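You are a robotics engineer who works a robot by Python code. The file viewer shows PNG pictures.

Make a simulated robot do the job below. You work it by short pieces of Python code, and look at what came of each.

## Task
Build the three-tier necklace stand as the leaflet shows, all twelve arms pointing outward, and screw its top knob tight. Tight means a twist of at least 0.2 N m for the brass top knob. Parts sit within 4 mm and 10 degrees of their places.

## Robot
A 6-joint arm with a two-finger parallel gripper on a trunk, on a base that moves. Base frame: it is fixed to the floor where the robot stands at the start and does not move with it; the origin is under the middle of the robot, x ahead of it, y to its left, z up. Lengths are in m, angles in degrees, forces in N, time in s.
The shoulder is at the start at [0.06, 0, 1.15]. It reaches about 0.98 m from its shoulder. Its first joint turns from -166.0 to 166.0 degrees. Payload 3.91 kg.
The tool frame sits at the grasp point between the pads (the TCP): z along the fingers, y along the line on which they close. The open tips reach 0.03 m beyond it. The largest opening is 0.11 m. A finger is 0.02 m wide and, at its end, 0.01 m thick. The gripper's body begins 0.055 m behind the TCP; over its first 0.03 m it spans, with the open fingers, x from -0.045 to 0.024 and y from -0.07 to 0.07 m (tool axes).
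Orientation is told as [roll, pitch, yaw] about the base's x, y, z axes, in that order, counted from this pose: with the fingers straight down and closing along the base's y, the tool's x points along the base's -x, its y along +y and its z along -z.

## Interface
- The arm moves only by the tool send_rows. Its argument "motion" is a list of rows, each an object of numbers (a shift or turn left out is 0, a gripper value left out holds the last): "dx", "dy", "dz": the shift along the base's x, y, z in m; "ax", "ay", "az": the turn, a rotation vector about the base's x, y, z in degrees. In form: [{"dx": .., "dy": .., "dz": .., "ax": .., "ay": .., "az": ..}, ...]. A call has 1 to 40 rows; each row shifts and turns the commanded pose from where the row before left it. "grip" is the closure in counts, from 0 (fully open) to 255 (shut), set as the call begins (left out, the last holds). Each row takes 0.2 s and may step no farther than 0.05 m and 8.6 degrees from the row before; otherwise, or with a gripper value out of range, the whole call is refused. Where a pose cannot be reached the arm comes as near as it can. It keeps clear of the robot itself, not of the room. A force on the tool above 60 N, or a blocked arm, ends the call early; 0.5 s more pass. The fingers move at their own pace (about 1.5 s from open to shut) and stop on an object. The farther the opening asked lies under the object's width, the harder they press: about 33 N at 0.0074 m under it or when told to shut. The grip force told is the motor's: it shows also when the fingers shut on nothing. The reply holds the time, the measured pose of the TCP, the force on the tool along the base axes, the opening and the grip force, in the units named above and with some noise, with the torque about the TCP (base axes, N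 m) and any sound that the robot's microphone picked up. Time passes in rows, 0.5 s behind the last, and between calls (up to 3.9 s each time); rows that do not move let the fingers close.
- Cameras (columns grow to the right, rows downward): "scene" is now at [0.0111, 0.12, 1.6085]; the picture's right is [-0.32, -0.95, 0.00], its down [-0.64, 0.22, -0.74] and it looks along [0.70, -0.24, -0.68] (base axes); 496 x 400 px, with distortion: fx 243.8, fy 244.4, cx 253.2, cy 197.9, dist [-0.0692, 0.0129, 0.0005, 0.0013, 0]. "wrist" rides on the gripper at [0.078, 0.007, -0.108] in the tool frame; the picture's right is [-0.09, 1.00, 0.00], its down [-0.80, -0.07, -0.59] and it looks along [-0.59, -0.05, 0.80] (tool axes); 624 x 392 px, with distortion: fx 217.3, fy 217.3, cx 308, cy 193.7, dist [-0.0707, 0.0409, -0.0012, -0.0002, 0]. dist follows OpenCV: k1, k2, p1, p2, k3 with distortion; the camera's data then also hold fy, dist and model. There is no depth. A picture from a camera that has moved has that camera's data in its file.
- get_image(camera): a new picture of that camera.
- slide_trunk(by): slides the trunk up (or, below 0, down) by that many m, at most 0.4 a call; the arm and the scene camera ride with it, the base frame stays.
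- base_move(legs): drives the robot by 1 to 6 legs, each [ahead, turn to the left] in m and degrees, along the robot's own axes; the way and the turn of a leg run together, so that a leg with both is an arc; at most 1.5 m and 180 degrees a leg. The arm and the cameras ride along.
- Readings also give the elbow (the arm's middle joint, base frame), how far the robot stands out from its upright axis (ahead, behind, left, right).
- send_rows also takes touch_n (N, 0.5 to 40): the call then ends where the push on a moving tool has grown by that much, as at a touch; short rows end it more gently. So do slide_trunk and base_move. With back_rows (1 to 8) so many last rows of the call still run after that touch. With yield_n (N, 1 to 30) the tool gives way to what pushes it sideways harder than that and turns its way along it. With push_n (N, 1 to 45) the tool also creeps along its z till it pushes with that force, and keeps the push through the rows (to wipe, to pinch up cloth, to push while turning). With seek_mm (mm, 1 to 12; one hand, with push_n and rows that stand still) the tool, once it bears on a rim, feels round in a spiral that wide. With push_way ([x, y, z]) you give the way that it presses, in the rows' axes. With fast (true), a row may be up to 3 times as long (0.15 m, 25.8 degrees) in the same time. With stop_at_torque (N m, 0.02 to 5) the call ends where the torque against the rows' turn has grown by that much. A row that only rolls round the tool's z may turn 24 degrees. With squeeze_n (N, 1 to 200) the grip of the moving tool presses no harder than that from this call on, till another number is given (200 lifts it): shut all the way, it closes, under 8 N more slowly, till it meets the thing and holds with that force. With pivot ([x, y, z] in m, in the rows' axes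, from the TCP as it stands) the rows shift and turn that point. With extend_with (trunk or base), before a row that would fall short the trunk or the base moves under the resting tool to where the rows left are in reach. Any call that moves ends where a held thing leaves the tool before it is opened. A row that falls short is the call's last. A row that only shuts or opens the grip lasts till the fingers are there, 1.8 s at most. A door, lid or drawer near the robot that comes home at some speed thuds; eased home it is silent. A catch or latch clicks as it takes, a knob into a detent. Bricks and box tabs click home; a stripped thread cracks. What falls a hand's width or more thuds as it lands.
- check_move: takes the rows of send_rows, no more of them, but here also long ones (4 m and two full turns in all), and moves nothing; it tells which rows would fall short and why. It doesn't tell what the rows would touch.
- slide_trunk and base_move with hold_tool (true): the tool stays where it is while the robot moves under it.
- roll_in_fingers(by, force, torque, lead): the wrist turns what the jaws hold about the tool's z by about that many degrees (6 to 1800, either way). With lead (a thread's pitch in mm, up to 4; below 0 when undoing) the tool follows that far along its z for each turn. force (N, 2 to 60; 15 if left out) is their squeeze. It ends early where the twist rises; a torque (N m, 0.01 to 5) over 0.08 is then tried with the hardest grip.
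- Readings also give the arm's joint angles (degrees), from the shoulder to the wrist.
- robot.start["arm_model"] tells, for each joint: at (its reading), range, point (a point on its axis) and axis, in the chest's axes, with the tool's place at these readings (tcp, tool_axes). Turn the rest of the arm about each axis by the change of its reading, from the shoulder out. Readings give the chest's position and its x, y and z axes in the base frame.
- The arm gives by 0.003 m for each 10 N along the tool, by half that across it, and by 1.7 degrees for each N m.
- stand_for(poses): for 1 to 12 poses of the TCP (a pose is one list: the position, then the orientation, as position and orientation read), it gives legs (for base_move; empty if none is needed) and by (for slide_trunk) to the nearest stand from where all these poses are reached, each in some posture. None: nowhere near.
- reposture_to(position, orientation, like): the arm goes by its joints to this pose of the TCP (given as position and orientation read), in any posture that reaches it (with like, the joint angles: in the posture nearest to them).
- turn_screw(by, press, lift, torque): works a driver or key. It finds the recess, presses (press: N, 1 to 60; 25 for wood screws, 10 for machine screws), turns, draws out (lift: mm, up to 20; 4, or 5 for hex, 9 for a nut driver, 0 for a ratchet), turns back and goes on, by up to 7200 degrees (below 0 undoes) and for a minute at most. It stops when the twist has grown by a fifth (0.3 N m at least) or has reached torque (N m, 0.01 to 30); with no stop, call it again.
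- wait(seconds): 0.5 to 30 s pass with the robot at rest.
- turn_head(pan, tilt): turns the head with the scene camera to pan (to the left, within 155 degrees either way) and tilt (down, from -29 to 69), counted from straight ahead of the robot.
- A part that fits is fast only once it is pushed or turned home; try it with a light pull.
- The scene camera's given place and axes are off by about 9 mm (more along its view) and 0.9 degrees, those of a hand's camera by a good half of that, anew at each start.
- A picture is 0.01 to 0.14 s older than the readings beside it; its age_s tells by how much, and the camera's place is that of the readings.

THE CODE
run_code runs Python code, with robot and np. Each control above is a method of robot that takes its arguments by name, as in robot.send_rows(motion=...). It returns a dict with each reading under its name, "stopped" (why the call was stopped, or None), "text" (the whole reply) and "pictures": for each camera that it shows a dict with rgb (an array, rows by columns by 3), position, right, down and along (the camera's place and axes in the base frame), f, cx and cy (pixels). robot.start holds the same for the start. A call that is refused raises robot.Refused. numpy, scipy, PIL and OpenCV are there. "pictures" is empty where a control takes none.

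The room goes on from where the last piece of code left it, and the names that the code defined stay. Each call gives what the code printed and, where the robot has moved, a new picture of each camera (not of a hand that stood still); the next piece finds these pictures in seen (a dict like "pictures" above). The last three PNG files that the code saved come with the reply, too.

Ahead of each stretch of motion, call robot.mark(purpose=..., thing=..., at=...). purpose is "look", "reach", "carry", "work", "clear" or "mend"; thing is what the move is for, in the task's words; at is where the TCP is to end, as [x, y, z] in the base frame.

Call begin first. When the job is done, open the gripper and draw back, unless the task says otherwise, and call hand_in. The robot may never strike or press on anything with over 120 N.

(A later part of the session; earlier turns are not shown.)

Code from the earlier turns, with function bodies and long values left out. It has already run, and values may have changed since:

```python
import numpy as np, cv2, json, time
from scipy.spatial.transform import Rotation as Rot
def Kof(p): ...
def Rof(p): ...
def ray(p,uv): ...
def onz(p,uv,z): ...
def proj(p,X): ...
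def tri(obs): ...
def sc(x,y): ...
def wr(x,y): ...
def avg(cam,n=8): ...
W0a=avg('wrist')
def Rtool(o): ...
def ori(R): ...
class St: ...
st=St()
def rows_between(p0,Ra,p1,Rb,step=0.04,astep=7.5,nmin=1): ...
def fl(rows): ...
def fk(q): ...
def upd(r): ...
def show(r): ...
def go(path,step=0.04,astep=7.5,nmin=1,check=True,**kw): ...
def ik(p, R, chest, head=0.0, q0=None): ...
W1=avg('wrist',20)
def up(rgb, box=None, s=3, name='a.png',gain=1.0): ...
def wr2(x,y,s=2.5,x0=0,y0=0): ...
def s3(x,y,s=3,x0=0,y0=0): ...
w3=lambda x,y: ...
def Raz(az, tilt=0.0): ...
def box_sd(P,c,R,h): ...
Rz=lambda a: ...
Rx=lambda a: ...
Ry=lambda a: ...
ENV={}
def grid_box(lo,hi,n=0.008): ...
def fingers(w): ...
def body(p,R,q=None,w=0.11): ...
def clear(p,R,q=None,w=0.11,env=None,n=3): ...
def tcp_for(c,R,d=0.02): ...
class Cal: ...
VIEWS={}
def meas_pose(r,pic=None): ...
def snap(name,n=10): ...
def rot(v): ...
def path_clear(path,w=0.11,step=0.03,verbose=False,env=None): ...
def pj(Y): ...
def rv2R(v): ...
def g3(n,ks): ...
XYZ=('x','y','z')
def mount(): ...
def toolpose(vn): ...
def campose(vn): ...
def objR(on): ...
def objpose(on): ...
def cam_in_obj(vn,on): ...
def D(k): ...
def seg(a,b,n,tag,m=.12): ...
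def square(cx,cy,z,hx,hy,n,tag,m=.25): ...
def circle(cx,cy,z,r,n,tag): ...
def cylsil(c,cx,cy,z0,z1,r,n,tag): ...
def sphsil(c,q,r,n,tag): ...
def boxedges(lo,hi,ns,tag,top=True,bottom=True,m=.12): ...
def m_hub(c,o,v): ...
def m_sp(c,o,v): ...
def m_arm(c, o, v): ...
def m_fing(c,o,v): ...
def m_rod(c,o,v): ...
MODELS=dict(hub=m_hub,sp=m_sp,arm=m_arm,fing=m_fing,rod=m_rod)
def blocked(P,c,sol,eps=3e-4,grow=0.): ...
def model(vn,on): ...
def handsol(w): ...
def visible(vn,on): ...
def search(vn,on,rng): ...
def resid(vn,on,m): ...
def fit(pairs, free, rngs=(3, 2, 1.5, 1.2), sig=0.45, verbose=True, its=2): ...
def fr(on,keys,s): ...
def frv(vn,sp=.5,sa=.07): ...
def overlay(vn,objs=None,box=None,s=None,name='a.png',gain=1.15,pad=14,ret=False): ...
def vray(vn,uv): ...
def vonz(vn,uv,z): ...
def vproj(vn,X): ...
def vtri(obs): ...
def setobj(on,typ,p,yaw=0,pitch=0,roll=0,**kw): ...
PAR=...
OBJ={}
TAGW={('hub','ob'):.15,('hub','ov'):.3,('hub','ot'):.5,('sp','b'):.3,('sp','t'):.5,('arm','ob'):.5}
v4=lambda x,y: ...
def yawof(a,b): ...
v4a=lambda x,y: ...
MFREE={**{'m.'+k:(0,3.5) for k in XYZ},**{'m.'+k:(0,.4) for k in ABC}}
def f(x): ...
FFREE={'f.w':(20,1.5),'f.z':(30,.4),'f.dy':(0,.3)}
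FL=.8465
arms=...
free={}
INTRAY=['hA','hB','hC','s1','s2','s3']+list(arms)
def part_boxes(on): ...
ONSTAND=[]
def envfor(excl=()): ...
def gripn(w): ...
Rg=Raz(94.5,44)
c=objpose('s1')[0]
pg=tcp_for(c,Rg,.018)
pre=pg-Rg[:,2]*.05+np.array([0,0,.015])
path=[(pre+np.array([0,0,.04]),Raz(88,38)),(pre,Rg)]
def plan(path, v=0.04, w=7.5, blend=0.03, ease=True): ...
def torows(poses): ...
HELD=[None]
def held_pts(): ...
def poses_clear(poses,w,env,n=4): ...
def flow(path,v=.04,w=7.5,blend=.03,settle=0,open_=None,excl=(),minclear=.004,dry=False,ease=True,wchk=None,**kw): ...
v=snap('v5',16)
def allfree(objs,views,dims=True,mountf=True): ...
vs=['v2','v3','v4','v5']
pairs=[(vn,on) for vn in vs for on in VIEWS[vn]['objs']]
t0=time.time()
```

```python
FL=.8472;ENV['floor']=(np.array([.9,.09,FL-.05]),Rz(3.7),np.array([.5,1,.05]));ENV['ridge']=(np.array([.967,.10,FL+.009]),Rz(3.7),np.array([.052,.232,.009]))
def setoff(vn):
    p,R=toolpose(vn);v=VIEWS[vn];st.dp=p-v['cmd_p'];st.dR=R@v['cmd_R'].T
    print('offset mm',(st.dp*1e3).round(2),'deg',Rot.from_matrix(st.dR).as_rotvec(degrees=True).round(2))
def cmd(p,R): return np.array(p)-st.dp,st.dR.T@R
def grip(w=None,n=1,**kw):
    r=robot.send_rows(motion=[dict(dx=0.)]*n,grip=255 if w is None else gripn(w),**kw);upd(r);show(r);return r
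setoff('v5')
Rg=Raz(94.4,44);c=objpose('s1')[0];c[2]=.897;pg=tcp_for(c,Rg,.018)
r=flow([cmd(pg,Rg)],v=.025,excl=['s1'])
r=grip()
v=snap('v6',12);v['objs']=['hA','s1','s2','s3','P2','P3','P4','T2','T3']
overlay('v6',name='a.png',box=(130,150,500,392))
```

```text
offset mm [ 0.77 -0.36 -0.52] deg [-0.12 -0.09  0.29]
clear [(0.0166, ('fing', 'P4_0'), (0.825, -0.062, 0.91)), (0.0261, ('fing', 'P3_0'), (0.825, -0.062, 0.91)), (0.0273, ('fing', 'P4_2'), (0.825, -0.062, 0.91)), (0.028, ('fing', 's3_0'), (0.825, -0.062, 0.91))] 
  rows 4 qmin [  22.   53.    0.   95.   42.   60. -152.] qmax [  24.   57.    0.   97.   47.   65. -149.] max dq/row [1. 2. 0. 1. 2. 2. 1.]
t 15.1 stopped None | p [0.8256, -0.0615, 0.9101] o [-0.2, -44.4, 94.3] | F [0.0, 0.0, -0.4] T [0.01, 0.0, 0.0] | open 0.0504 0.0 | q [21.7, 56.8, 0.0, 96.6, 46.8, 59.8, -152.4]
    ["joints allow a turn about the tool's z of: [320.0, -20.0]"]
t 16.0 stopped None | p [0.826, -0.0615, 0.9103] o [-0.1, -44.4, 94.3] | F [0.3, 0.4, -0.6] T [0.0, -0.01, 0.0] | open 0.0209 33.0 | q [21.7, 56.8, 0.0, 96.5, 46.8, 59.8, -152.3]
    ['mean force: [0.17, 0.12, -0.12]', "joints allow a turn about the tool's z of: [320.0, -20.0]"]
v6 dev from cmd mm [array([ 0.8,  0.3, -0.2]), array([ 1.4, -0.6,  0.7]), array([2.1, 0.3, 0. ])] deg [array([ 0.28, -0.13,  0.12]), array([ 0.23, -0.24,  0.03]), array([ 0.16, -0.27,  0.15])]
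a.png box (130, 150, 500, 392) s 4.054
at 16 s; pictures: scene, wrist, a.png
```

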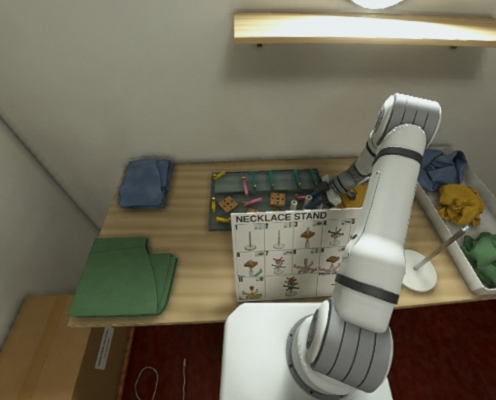

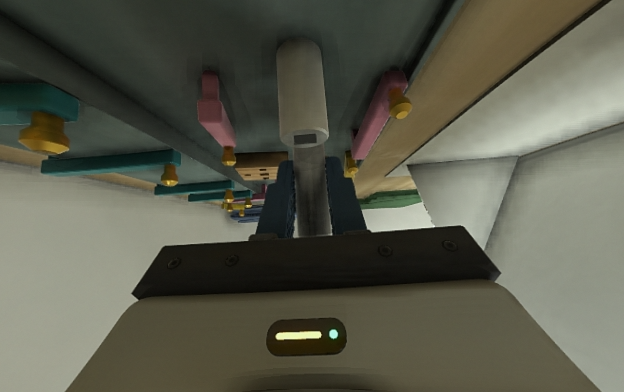

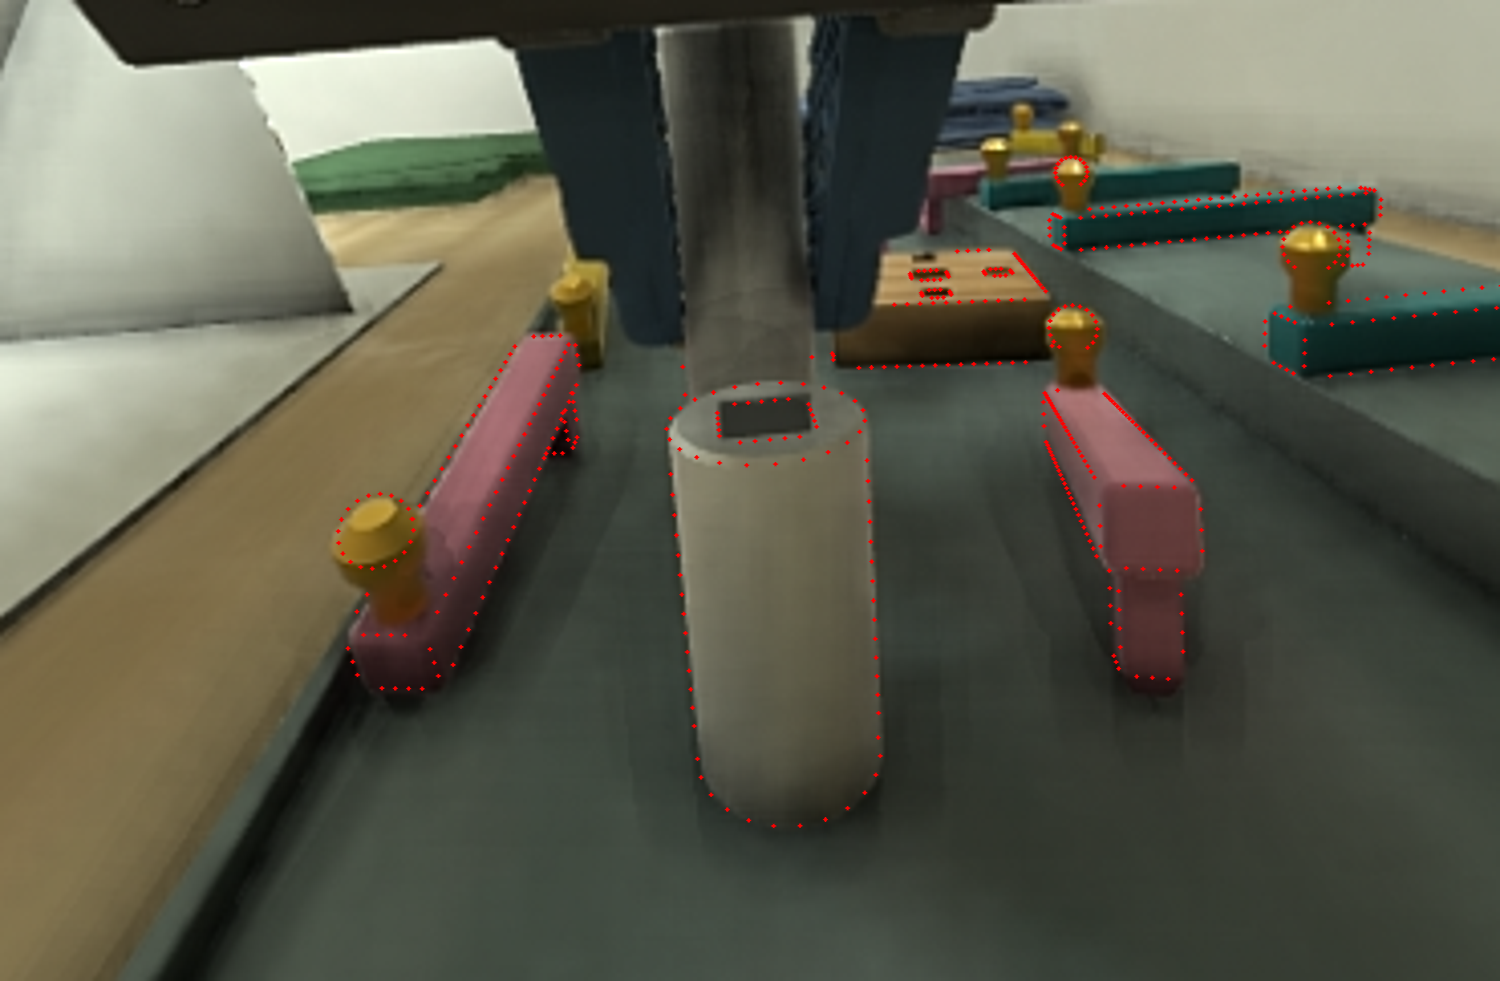

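```python
VIEWS['v6']['objs']=['hA','s1','s3','P3','P4','T2','T3']
fit([('v6',on) for on in VIEWS['v6']['objs']],frv('v6',.6,.1),rngs=(2,1.5,1.2))
setoff('v6')
def take(on,vn,Rg0):
    # define in-hand twin; hand frame H: the upright frame of the grasp (x = forward) in tool axes
    p,R=toolpose(vn);op,oR=objpose(on)
    H=Rg0.T@Rz(yawof([0,0],-Rg0[:2,0] if abs(Rg0[2,0])<.9 else Rg0[:2,2]))
    A=R@H;pl=A.T@(op-p);Rl=A.T@oR;y,pt,rl=Rot.from_matrix(Rl).as_euler('ZYX',degrees=True)
    kw={k:v for k,v in OBJ[on].items() if k not in('type','hand')}
    setobj(on+'h',OBJ[on]['type'],pl,y,pt,rl,hand=H,**kw);HELD[0]=on+'h';INTRAY.remove(on)
    print('in hand',(pl*1e3).round(2),np.round([y,pt,rl],2))
take('s1','v6',Rg)
VIEWS['v0']=dict(img=W0a['rgbf'],p=np.array([0.3956,-0.1682,1.1677]),R=Rtool([-.08,0,0]),w=.1101,objs=['rod'])
VIEWS['v1']=dict(img=W1['rgbf'],p=np.array([0.5297,0.0007,1.1158]),R=Rtool([.15,-35.85,-.1]),w=.1101,objs=['rod'])
v2c=lambda x,y:wr2(x,y,8,440,170)
foot=vonz('v2',v2c(335,757),.858);print(foot)
o,d=vray('v2',v2c(1440,208));t=np.dot((foot-o)[:2],d[:2])/np.dot(d[:2],d[:2]);print('tip',o+t*d)
o,d=vray('v2',v2c(1275,268));t=np.dot((foot-o)[:2],d[:2])/np.dot(d[:2],d[:2]);print('shoulder',o+t*d)
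setobj('rod','rod',foot,3);PAR['rod.R']=70
for vn in ('v2','v3'): VIEWS[vn]['objs'].append('rod')
overlay('v2',['rod'],name='a.png');overlay('v0',['rod'],name='b.png');overlay('v3',['rod'],name='c.png')
```

```text
v6 x=-0.22(0.04) y=-0.21(0.12) z=-0.17(0.06) a=0.01(0.04) b=0.11(0.03) c=0.06(0.03)
  stat {'v6:hA': (87, 0.27), 'v6:s3': (73, 0.4), 'v6:P3': (103, 0.61), 'v6:P4': (90, 0.64), 'v6:T2': (90, 0.74), 'v6:T3': (92, 0.68)}
offset mm [ 1.13 -0.15 -0.05] deg [ 0.23 -0.11  0.16]
in hand [12.47  0.39 24.92] [-89.86   0.04  -0.35]
[ 0.5821 -0.3961  0.858 ]
tip [ 0.5818 -0.3962  1.1231]
shoulder [ 0.583  -0.3958  1.1046]
a.png box (433, 182, 624, 311) s 7.752
b.png box (358, 170, 447, 248) s 10
c.png box (495, 356, 584, 392) s 10
at 16 s; pictures: a.png, b.png, c.png
```

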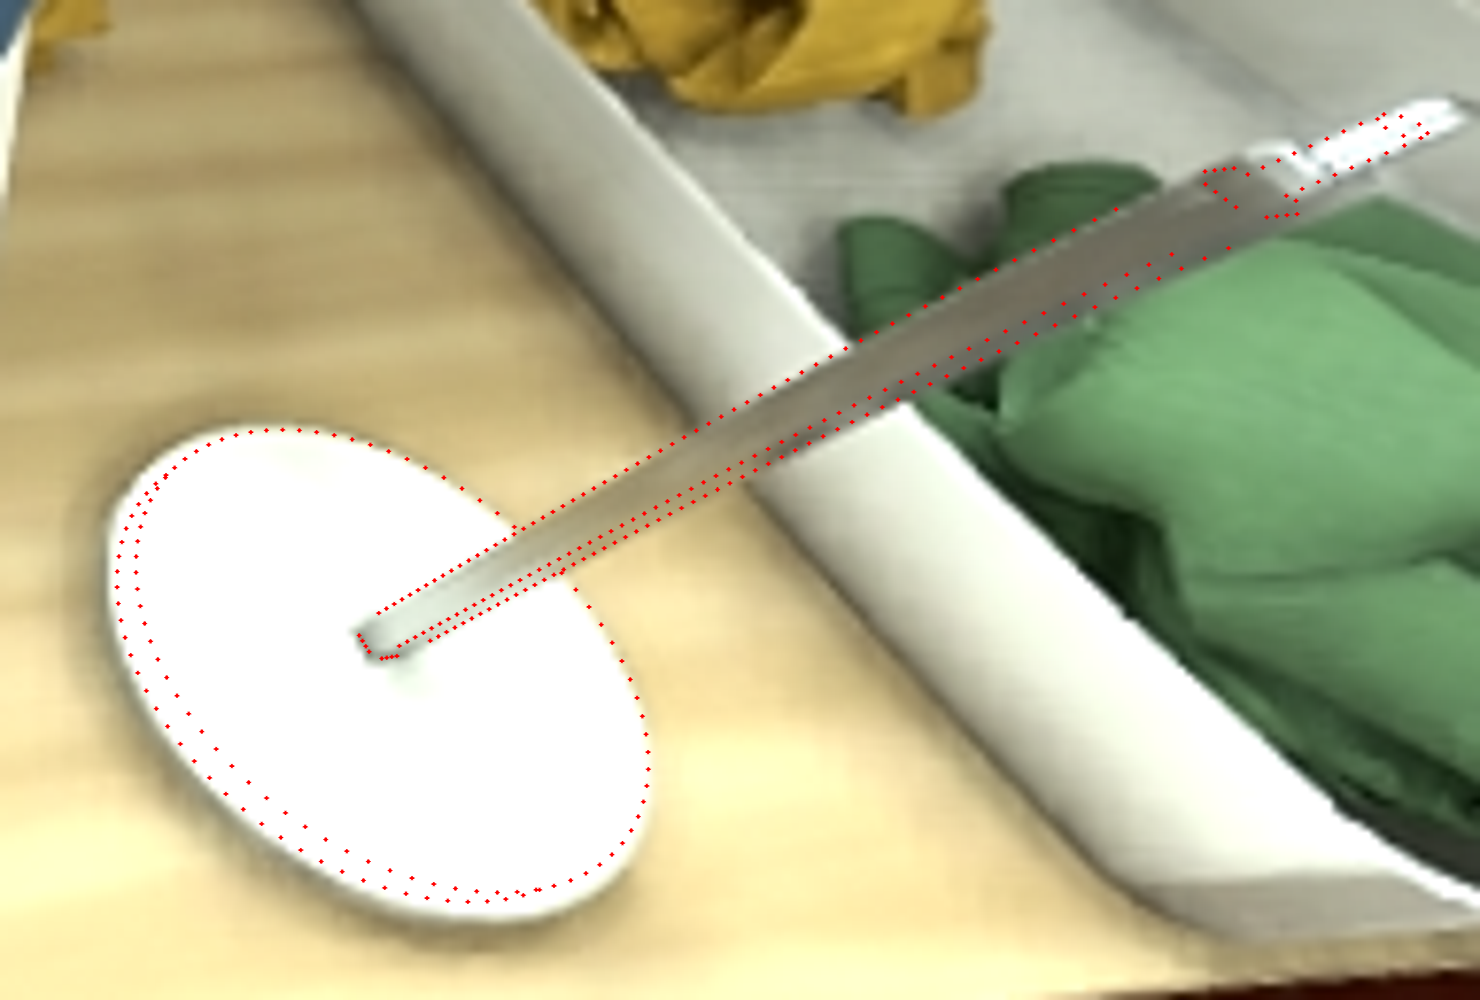

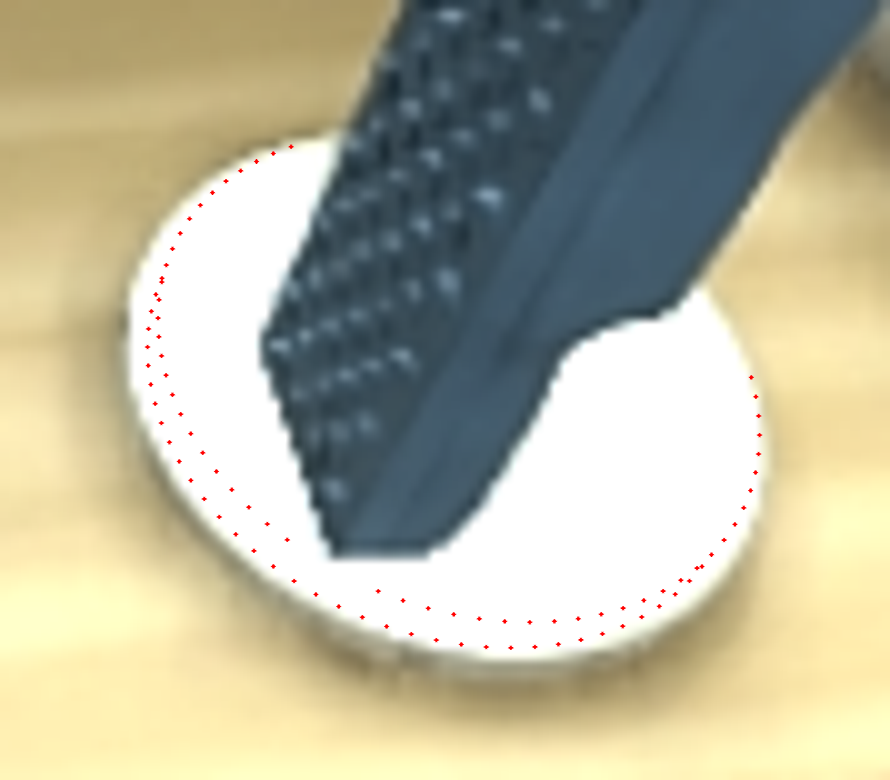

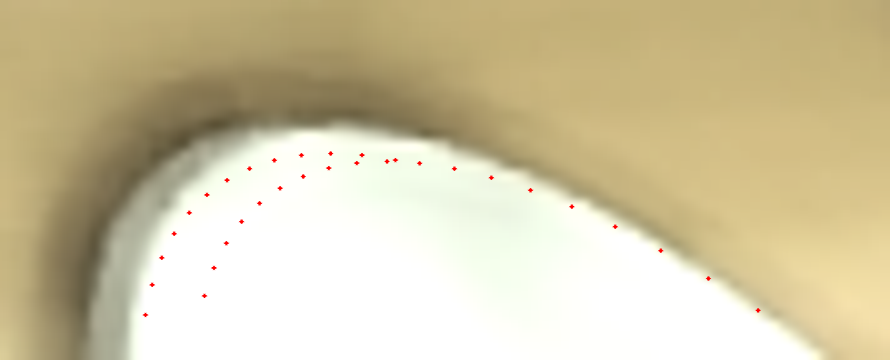

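```python
PAR['rod.H']=246;PAR['rod.R']=72;PAR['rod.T']=15;PAR['rod.sl']=19
p=vonz('v2',v2c(335,757),.861)
for k,x in zip(XYZ,p*1e3): PAR['rod.'+k]=x
free={**fr('rod','x y z yaw',5),**fr('rod','R T',4),**fr('rod','H sl',3),**frv('v0',.7,.1),**frv('v1',.7,.1)}
fit([(vn,'rod') for vn in ('v0','v1','v2','v3')],free,rngs=(4,3,2,1.5))
overlay('v2',['rod'],name='a.png',gain=.9);overlay('v1',['rod'],name='b.png',gain=.9)
def rodenv():
    p,R=objpose('rod');Ht=D('rod.H')+D('rod.sl')
    ENV['rod']=(p+np.array([0,0,Ht/2]),R,np.array([.0052,.0052,Ht/2]));ENV['base']=(p-np.array([0,0,D('rod.T')/2]),R,np.array([D('rod.R'),D('rod.R'),D('rod.T')/2]))
rodenv()
p0=st.p.copy()
path=[(p0+np.array([0,0,.09]),st.R),(np.array([.79,-.22,1.12]),Raz(85,44)),(np.array([.67,-.42,1.235]),Raz(68,44)),(np.array([.565,-.46,1.22]),Raz(55,44))]
flow(path,dry=True,blend=.06,excl=['floor'])
```

```text
rod x=581.20(0.08) y=-394.82(0.25) z=852.35(0.32) yaw=-3.10(1.08) R=74.77(0.08) T=0.16(0.19) H=252.75(0.32) sl=21.43(0.57)
  v0 x=-0.13(0.51) y=0.04(0.51) z=0.44(0.58) a=-0.04(0.07) b=-0.00(0.08) c=-0.00(0.09)
  v1 x=-0.23(0.56) y=-0.47(0.58) z=0.02(0.59) a=0.02(0.07) b=0.05(0.09) c=-0.04(0.08)
  stat {'v0:rod': (114, 0.16), 'v1:rod': (59, 0.17), 'v2:rod': (331, 0.19), 'v3:rod': (42, 0.21)}
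a.png box (432, 180, 624, 314) s 7.463
b.png box (523, 291, 624, 392) s 9.901
clear [(0.0247, ('fing', 's2_0'), (0.825, -0.062, 0.92)), (0.0274, ('held', 'P4_0'), (0.825, -0.062, 0.92)), (0.029, ('held', 's3_0'), (0.825, -0.062, 0.95)), (0.0294, ('held', 's2_0'), (0.825, -0.062, 0.92))] 
  rows 18 qmin [  22.   33.    0.   78.   33.   60. -151.] qmax [  74.   56.    0.   99.   46.   97. -135.] max dq/row [4. 5. 0. 4. 2. 3. 3.]
at 16 s; pictures: a.png, b.png
```

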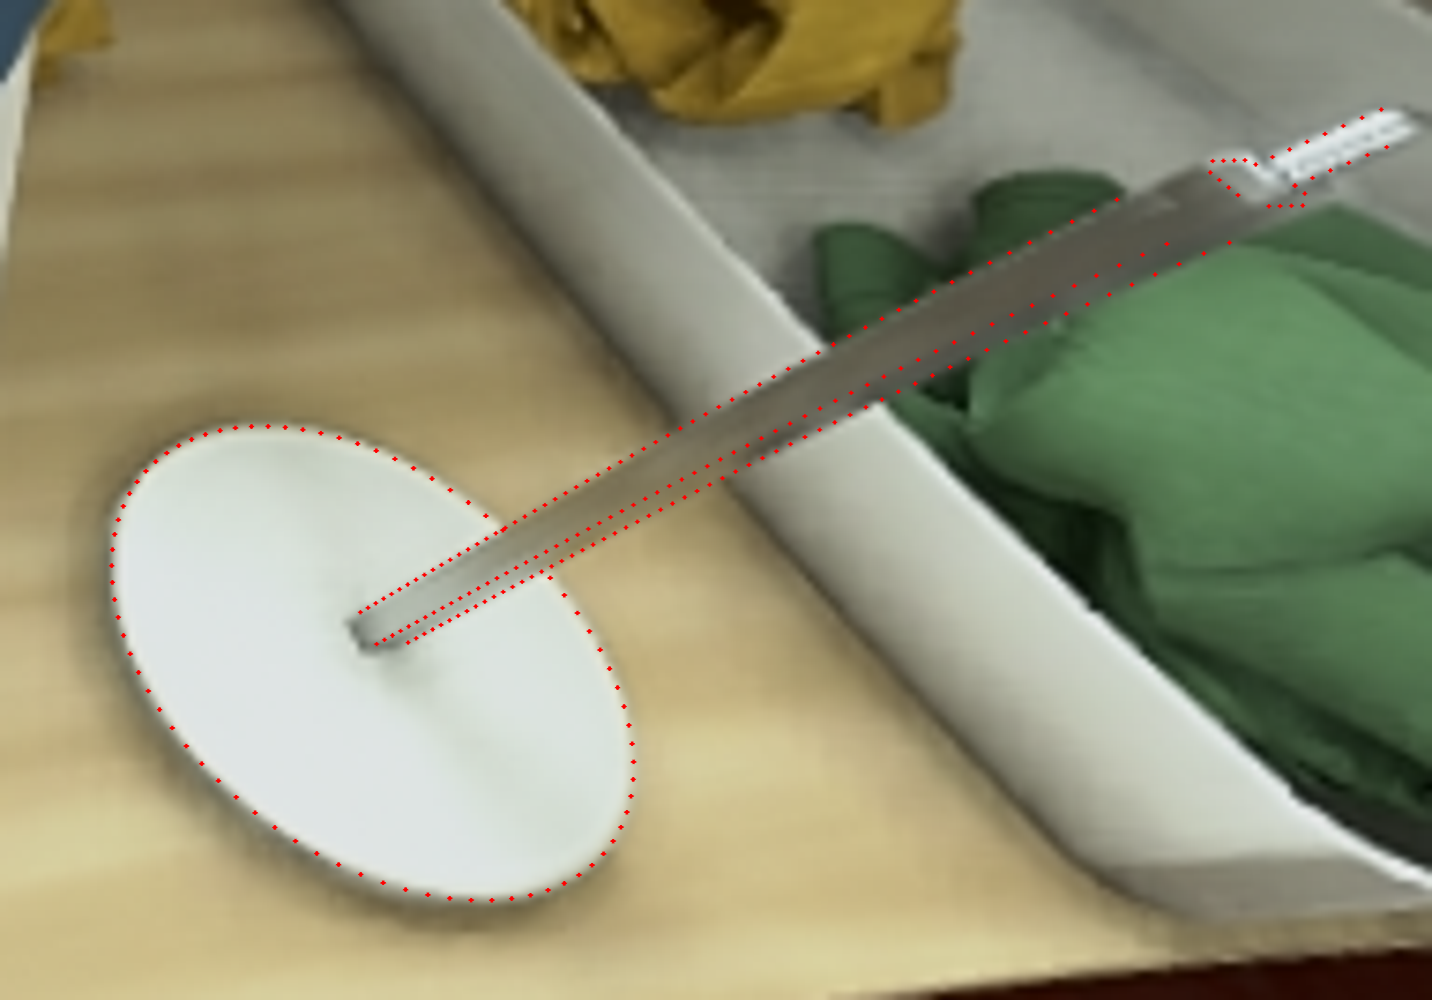

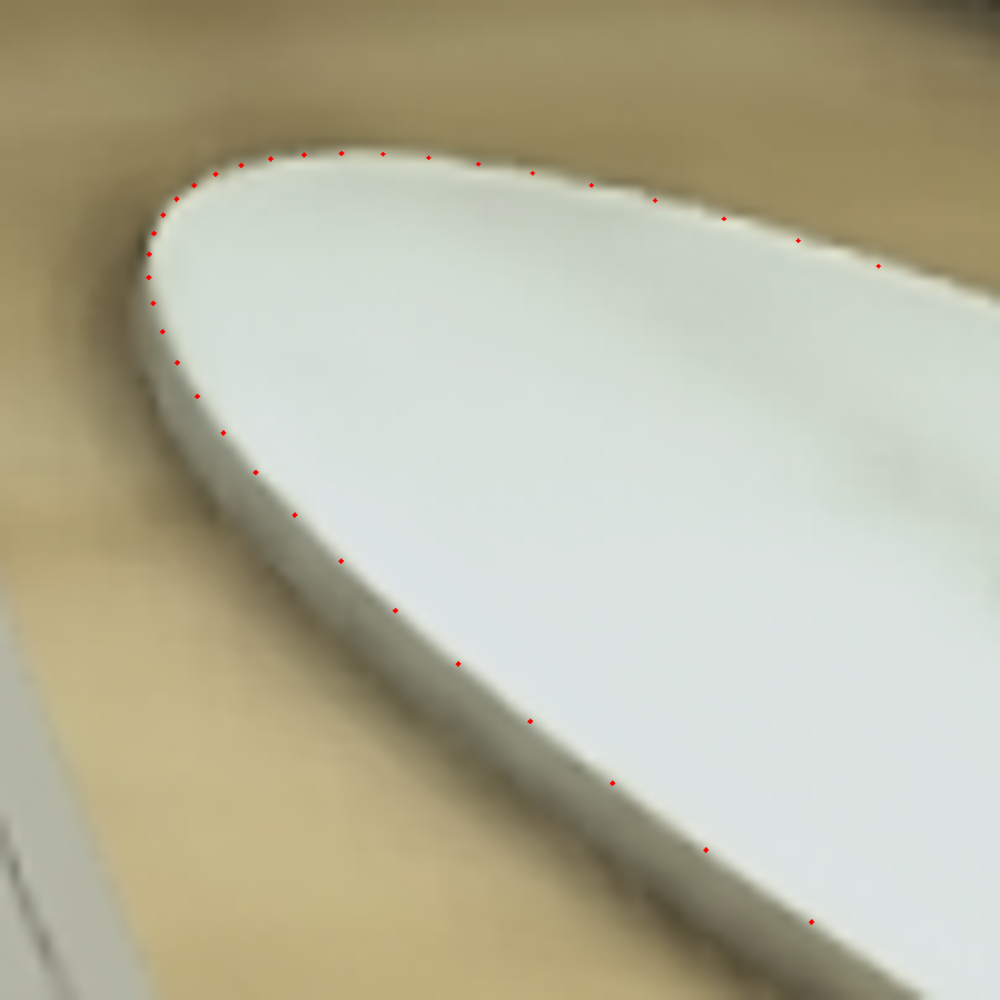

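```python
PAR['rod.T']=10;OBJ['rod']['skip']=('bb','ob');rodenv()
path=[(p0+np.array([0,0,.09]),st.R),(np.array([.79,-.22,1.12]),Raz(85,44)),(np.array([.66,-.43,1.235]),Raz(68,44)),(np.array([.535,-.435,1.21]),Raz(52,44))]
robot.mark(purpose='carry',thing='long spacer',at=[.569,-.394,.919])
r=flow(path,blend=.06,excl=['floor'],settle=2)
v=snap('v7',16);v['objs']=['rod','s1h']
overlay('v7',name='a.png',box=(230,190,400,392))
up(rot(v),(230,190,400,392),4.95,'b.png',1.15)
```

```text
clear [(0.0247, ('fing', 's2_0'), (0.825, -0.062, 0.921)), (0.0274, ('held', 'P4_0'), (0.825, -0.062, 0.921)), (0.0289, ('held', 's3_0'), (0.825, -0.062, 0.951)), (0.0294, ('held', 's2_0'), (0.825, -0.062, 0.921))] 
  rows 18 qmin [  22.   29.    0.   78.   32.   60. -151.] qmax [  77.   56.    0.   99.   46.   97. -136.] max dq/row [5. 5. 0. 6. 2. 3. 3.]
t 20.3 stopped None | p [0.5349, -0.4342, 1.2081] o [-0.1, -43.9, 52.1] | F [-0.3, 0.1, -0.1] T [-0.02, -0.04, -0.01] | open 0.0209 32.8 | q [77.0, 28.7, 0.0, 92.8, 32.7, 89.9, -138.5]
    ['mean force: [-0.19, 0.03, -0.06]', "joints allow a turn about the tool's z of: [310.0, -30.0]"]
v7 dev from cmd mm [array([-0.1,  0.8, -1.9]), array([-0.8,  1.3, -1.7]), array([ 0.2,  1.1, -3.1])] deg [array([-0.12,  0.  ,  0.03]), array([ 0.08, -0.04,  0.03]), array([-0.1 ,  0.06,  0.22])]
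a.png box (230, 190, 400, 392) s 4.95
at 20 s; pictures: scene, wrist, a.png, b.png
```

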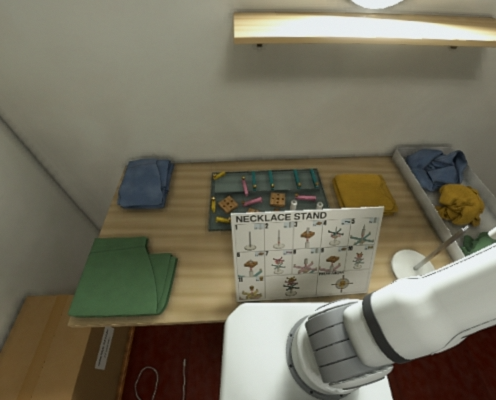

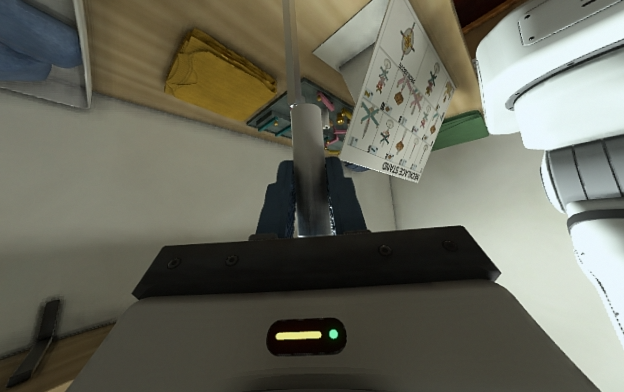

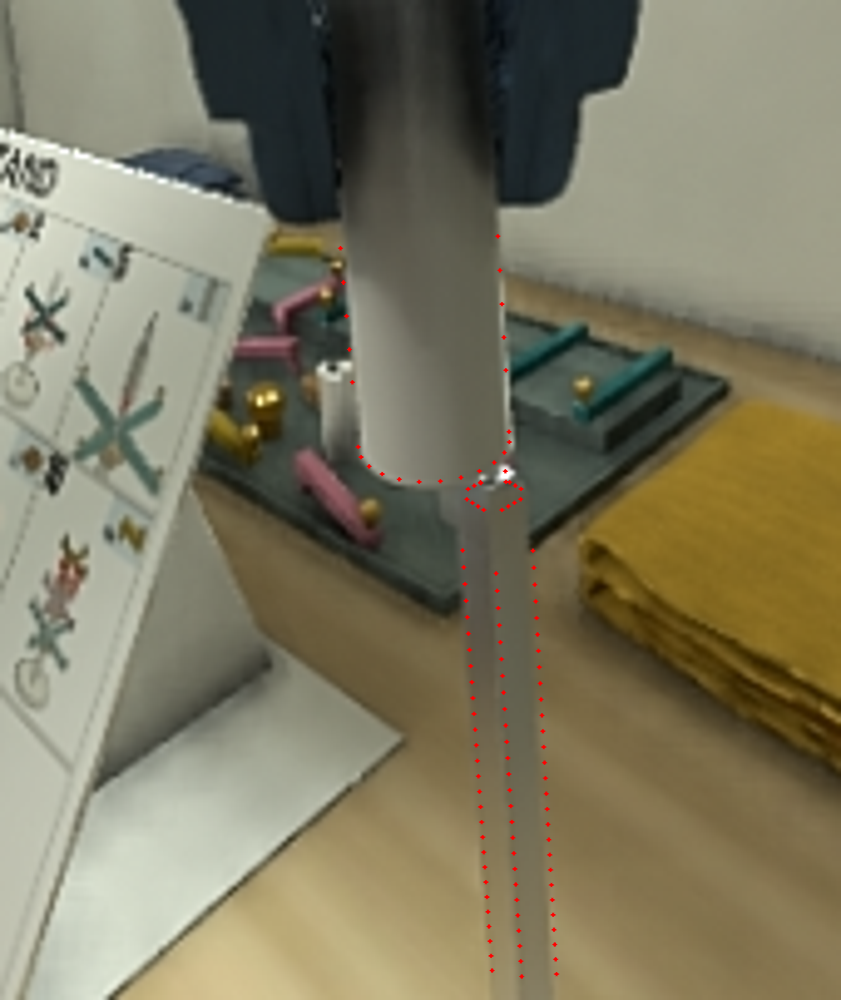

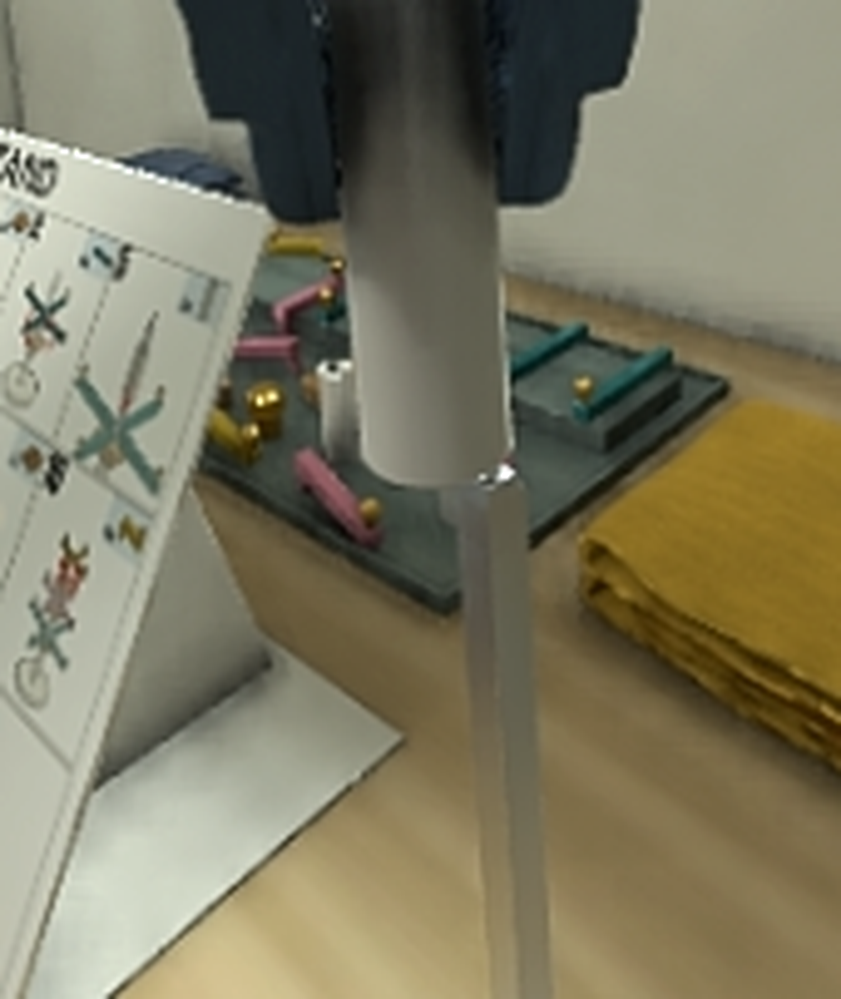

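```python
OBJ['rod']['skip']=('bb','ob','ot')
free={**fr('rod','x y yaw',3),**fr('rod','w',1),**fr('rod','z R',2),**frv('v0',.7,.1),**frv('v1',.7,.1),**frv('v7'),**fr('s1h','x y z',.7),**fr('s1h','roll pitch',.5)}
fit([(vn,'rod') for vn in ('v0','v1','v2','v3','v7')]+[('v7','s1h')],free,rngs=(2,1.5,1.2))
setoff('v7')
def tool_for(on,p,R):
    # tool pose that puts the held twin at pose (p,R)
    H=OBJ[on]['hand'];pl,Rl=objpose(on);A=R@Rl.T;return np.array(p)-A@pl,A@H.T
rp=objpose('rod')[0];ry=PAR['rod.yaw'];tip=rp[2]+D('rod.H')+D('rod.sl');print(rp,ry,tip)
pT,RT=tool_for('s1h',[rp[0],rp[1],tip+.010+D('L.s1')],Rz(ry-90));print(pT,ori(RT))
r=flow([(pT,RT)],settle=2)
v=snap('v8',16);v['objs']=['rod','s1h']
overlay('v8',name='a.png',box=(250,210,390,392))
up(rot(v),(250,210,390,392),5.5,'b.png',1.15)
```

```text
rod x=581.07(0.10) y=-394.56(0.29) yaw=-3.44(0.96) w=9.96(0.10) z=852.62(0.38) R=74.68(0.09)
  v0 x=-0.04(0.53) y=0.03(0.53) z=0.30(0.61) a=-0.03(0.08) b=-0.01(0.08) c=-0.00(0.09)
  v1 x=-0.25(0.57) y=-0.38(0.59) z=0.01(0.60) a=0.01(0.07) b=0.05(0.09) c=-0.04(0.08)
  v7 x=0.36(0.40) y=-0.38(0.42) z=0.00(0.50) a=-0.02(0.07) b=-0.01(0.07) c=-0.01(0.07)
  s1h x=12.22(0.59) y=0.63(0.26) z=24.48(0.45) roll=-0.60(0.44) pitch=-0.45(0.23)
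  stat {'v0:rod': (57, 0.13), 'v1:rod': (34, 0.2), 'v2:rod': (239, 0.2), 'v3:rod': (20, 0.2), 'v7:rod': (66, 0.23), 'v7:s1h': (25, 0.29)}
offset mm [ 0.17  0.64 -2.22] deg [-0.06 -0.    0.08]
[ 0.5811 -0.3946  0.8526] -3.4433293667208096 1.1267955627148654
[ 0.5691 -0.3943  1.1993] [  0.6403 -44.597   -4.0261]
clear [(0.0103, ('held', 'rod'), (0.569, -0.394, 1.199)), (0.0446, ('fing', 'rod'), (0.569, -0.394, 1.199)), (0.1138, ('hand', 'rod'), (0.569, -0.394, 1.199)), (0.1424, ('flange', 'rod'), (0.569, -0.394, 1.199))] 
  rows 9 qmin [  75.   10.    0.   93.   34.   50. -137.] qmax [  78.   28.    0.  124.   61.   89. -114.] max dq/row [1. 3. 0. 4. 4. 6. 4.]
t 22.5 stopped None | p [0.5705, -0.3941, 1.1986] o [0.6, -44.6, -4.1] | F [-0.4, -0.3, -0.4] T [-0.02, -0.03, 0.03] | open 0.0209 33.2 | q [74.7, 9.8, 0.0, 123.6, 61.4, 49.3, -114.2]
    ['mean force: [0.01, 0.18, -0.59]', "joints allow a turn about the tool's z of: [280.0, -50.0]"]
v8 dev from cmd mm [array([ 1.4,  0.2, -0.7]), array([ 0.6, -0.1, -0.2]), array([ 1.2,  0.3, -0.2])] deg [array([-0.03, -0.  , -0.1 ]), array([-0.06, -0.02, -0.14]), array([-0.07,  0.05, -0.07])]
a.png box (250, 210, 390, 392) s 5.495
at 23 s; pictures: scene, wrist, a.png, b.png
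```

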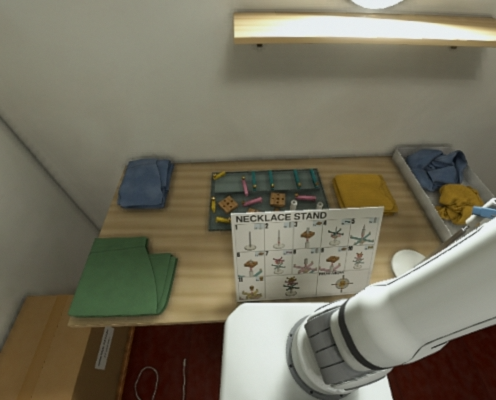

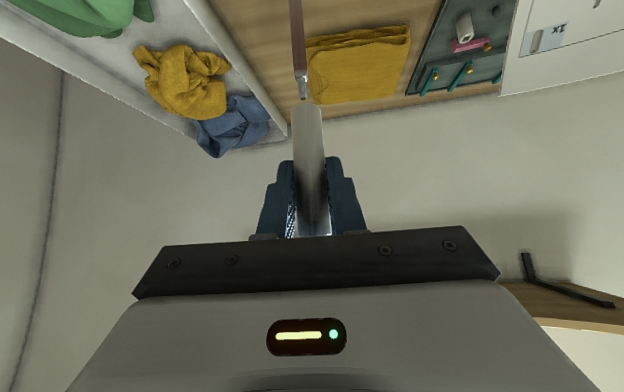

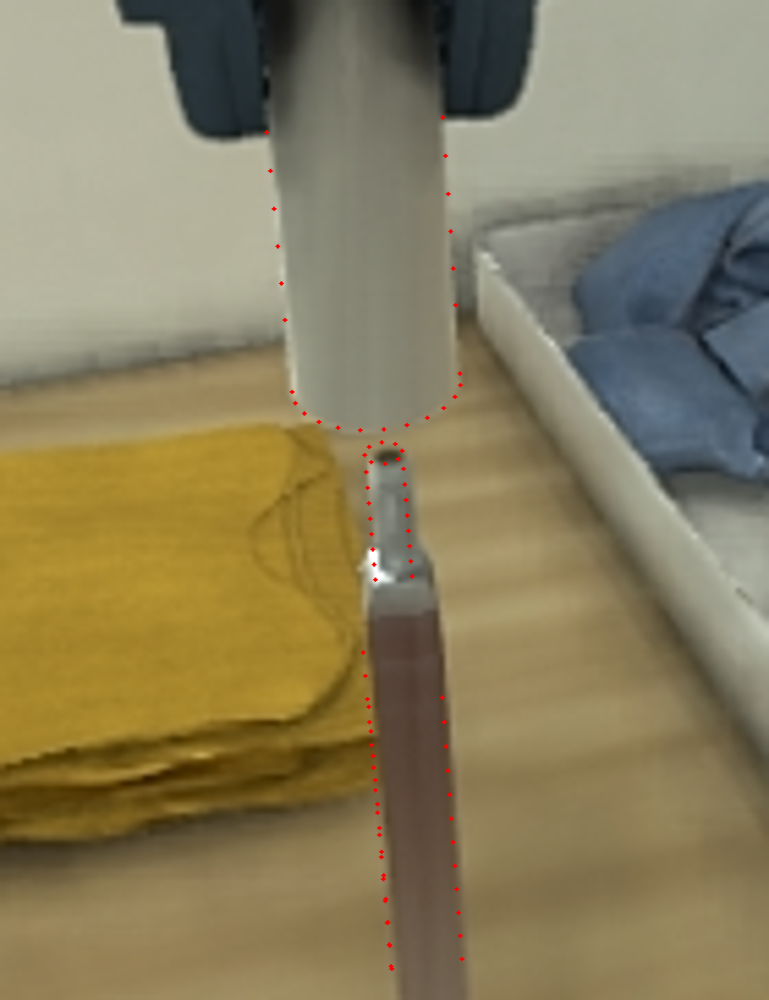

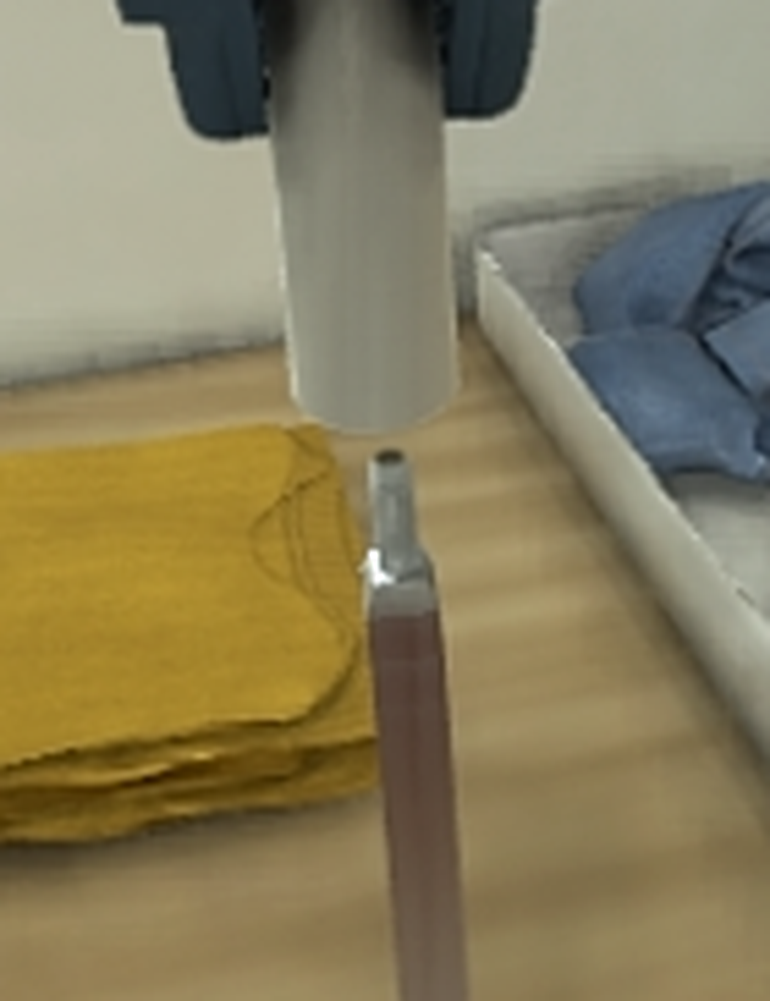

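```python
PAR['rod.sd']=5.6;PAR['rod.H']=251.5;PAR['rod.sl']=21.5
free={**fr('rod','x y yaw',3),**fr('rod','w sd sl',1),**fr('rod','z R',2),**frv('v0',.7,.1),**frv('v1',.7,.1),**frv('v7',.4),**frv('v8',.4),**fr('s1h','x y z',.5),**fr('s1h','roll pitch',.4)}
fit([(vn,'rod') for vn in ('v0','v1','v2','v3','v7','v8')]+[('v7','s1h'),('v8','s1h')],free,rngs=(2,1.5,1.2))
setoff('v8')
def held_world(on,vn):
    p,R=toolpose(vn);A=R@OBJ[on]['hand'];pl,Rl=objpose(on);return p+A@pl,A@Rl
p,R=held_world('s1h','v8');b=p-R[:,2]*D('L.s1');rp=objpose('rod')[0]
print('bottom-rod mm',((b-rp)*1e3).round(2),Rot.from_matrix(R).as_euler('ZYX',degrees=True))
overlay('v8',name='a.png',box=(285,265,365,345))
up(rot(VIEWS['v8']),(285,265,365,345),11,'b.png',1.15)
```

```text
rod x=581.10(0.09) y=-394.77(0.23) yaw=-3.98(0.61) w=9.93(0.08) sd=5.40(0.19) sl=21.64(0.43) z=852.36(0.32) R=74.70(0.09)
  v0 x=-0.07(0.53) y=-0.02(0.53) z=0.28(0.61) a=-0.03(0.08) b=-0.00(0.08) c=-0.01(0.09)
  v1 x=-0.28(0.57) y=-0.39(0.59) z=-0.01(0.60) a=0.01(0.07) b=0.05(0.09) c=-0.05(0.08)
  v7 x=0.43(0.33) y=-0.42(0.34) z=0.00(0.40) a=-0.03(0.07) b=-0.02(0.06) c=-0.02(0.07)
  v8 x=0.11(0.37) y=0.46(0.24) z=0.08(0.34) a=0.02(0.06) b=-0.01(0.07) c=0.00(0.07)
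  s1h x=12.21(0.43) y=0.57(0.24) z=24.30(0.34) roll=-0.62(0.34) pitch=-0.42(0.20)
  stat {'v0:rod': (57, 0.14), 'v1:rod': (34, 0.21), 'v2:rod': (246, 0.2), 'v3:rod': (20, 0.16), 'v7:rod': (65, 0.23), 'v8:rod': (55, 0.21), 'v7:s1h': (26, 0.32), 'v8:s1h': (24, 0.43)}
offset mm [ 1.25  0.61 -0.33] deg [-0.03  0.   -0.1 ]
bottom-rod mm [  1.18   0.74 283.91] [-93.5461  -0.0013  -0.0226]
a.png box (285, 265, 365, 345) s 10
at 23 s; pictures: a.png, b.png
```

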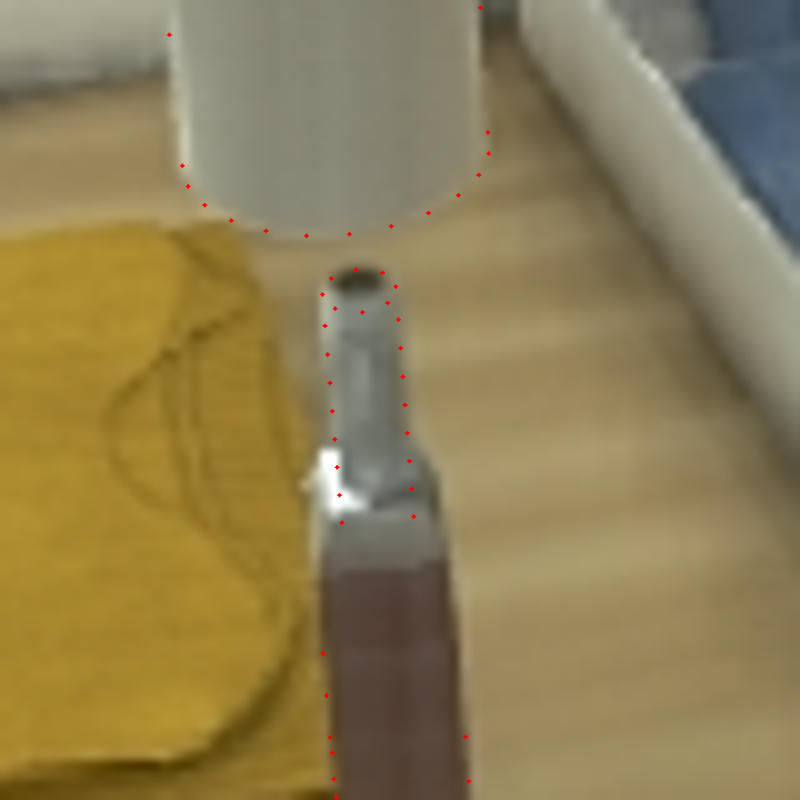

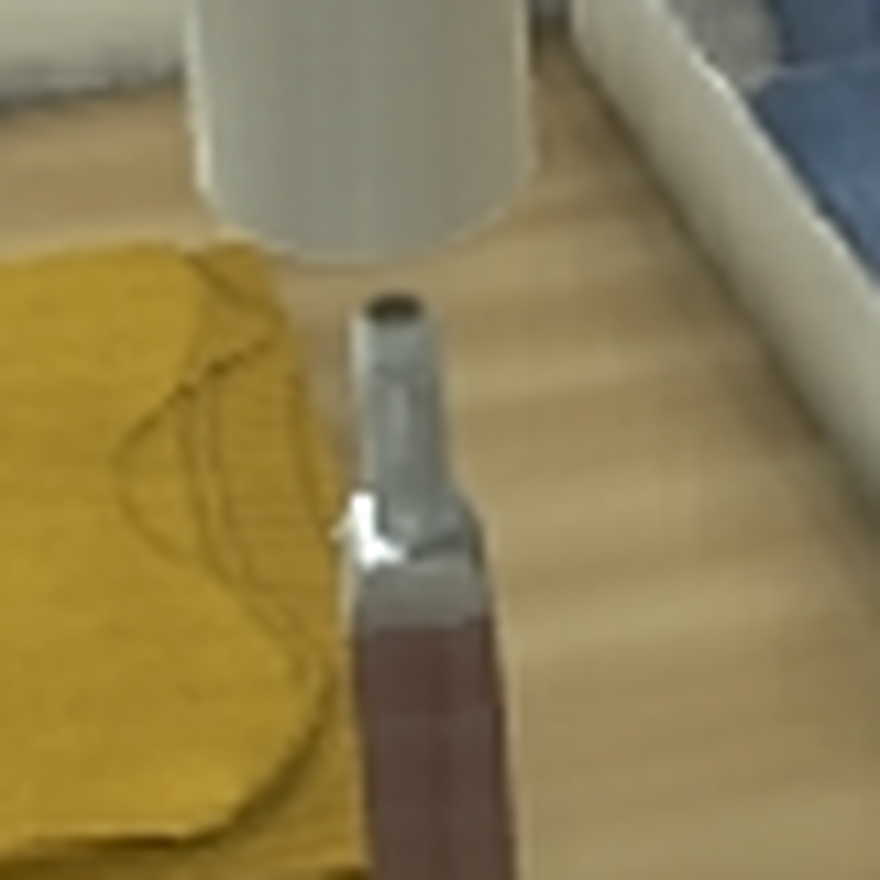

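```python
ry=PAR['rod.yaw']
def held_cmd(on,p,R): return cmd(*tool_for(on,p,R))
L=D('L.s1')
a=held_cmd('s1h',[rp[0],rp[1],tip+.002+L],Rz(ry-90));b=held_cmd('s1h',[rp[0],rp[1],1.075+L],Rz(ry-90))
r=flow([a,b],v=.01,blend=.002,ease=False,excl=['rod'],touch_n=4)
r=r; v=snap('v9',8);v['objs']=['rod','s1h']
overlay('v9',name='a.png',box=(250,210,390,392))
```

```text
clear [(0.1772, ('hand', 'leaflet'), (0.568, -0.395, 1.138)), (0.1792, ('fing', 'leaflet'), (0.568, -0.395, 1.138)), (0.1812, ('held', 'leaflet'), (0.568, -0.395, 1.138)), (0.2168, ('held', 'basket'), (0.568, -0.395, 1.138))] 
  rows 7 qmin [  75.   10.    0.  124.   62.   45. -126.] qmax [  75.   16.    0.  127.   70.   49. -115.] max dq/row [0. 1. 0. 1. 1. 1. 2.]
t 25.4 stopped None | p [0.5677, -0.3943, 1.1383] o [0.6, -44.5, -4.4] | F [-2.6, 0.1, 0.9] T [-0.02, 0.16, 0.0] | open 0.0209 32.7 | q [74.8, 16.1, 0.0, 127.1, 69.7, 44.9, -126.1]
    ["joints allow a turn about the tool's z of: [300.0, -40.0]"]
v9 dev from cmd mm [array([-0.2,  0.6,  0.3]), array([ 0.3,  0.1, -0.1]), array([ 1.3,  0.6, -0.9])] deg [array([-0.02,  0.12,  0.03]), array([-0.05,  0.18, -0.2 ]), array([-0.09,  0.25, -0.06])]
a.png box (250, 210, 390, 392) s 5.495
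at 25 s; pictures: scene, wrist, a.png
```

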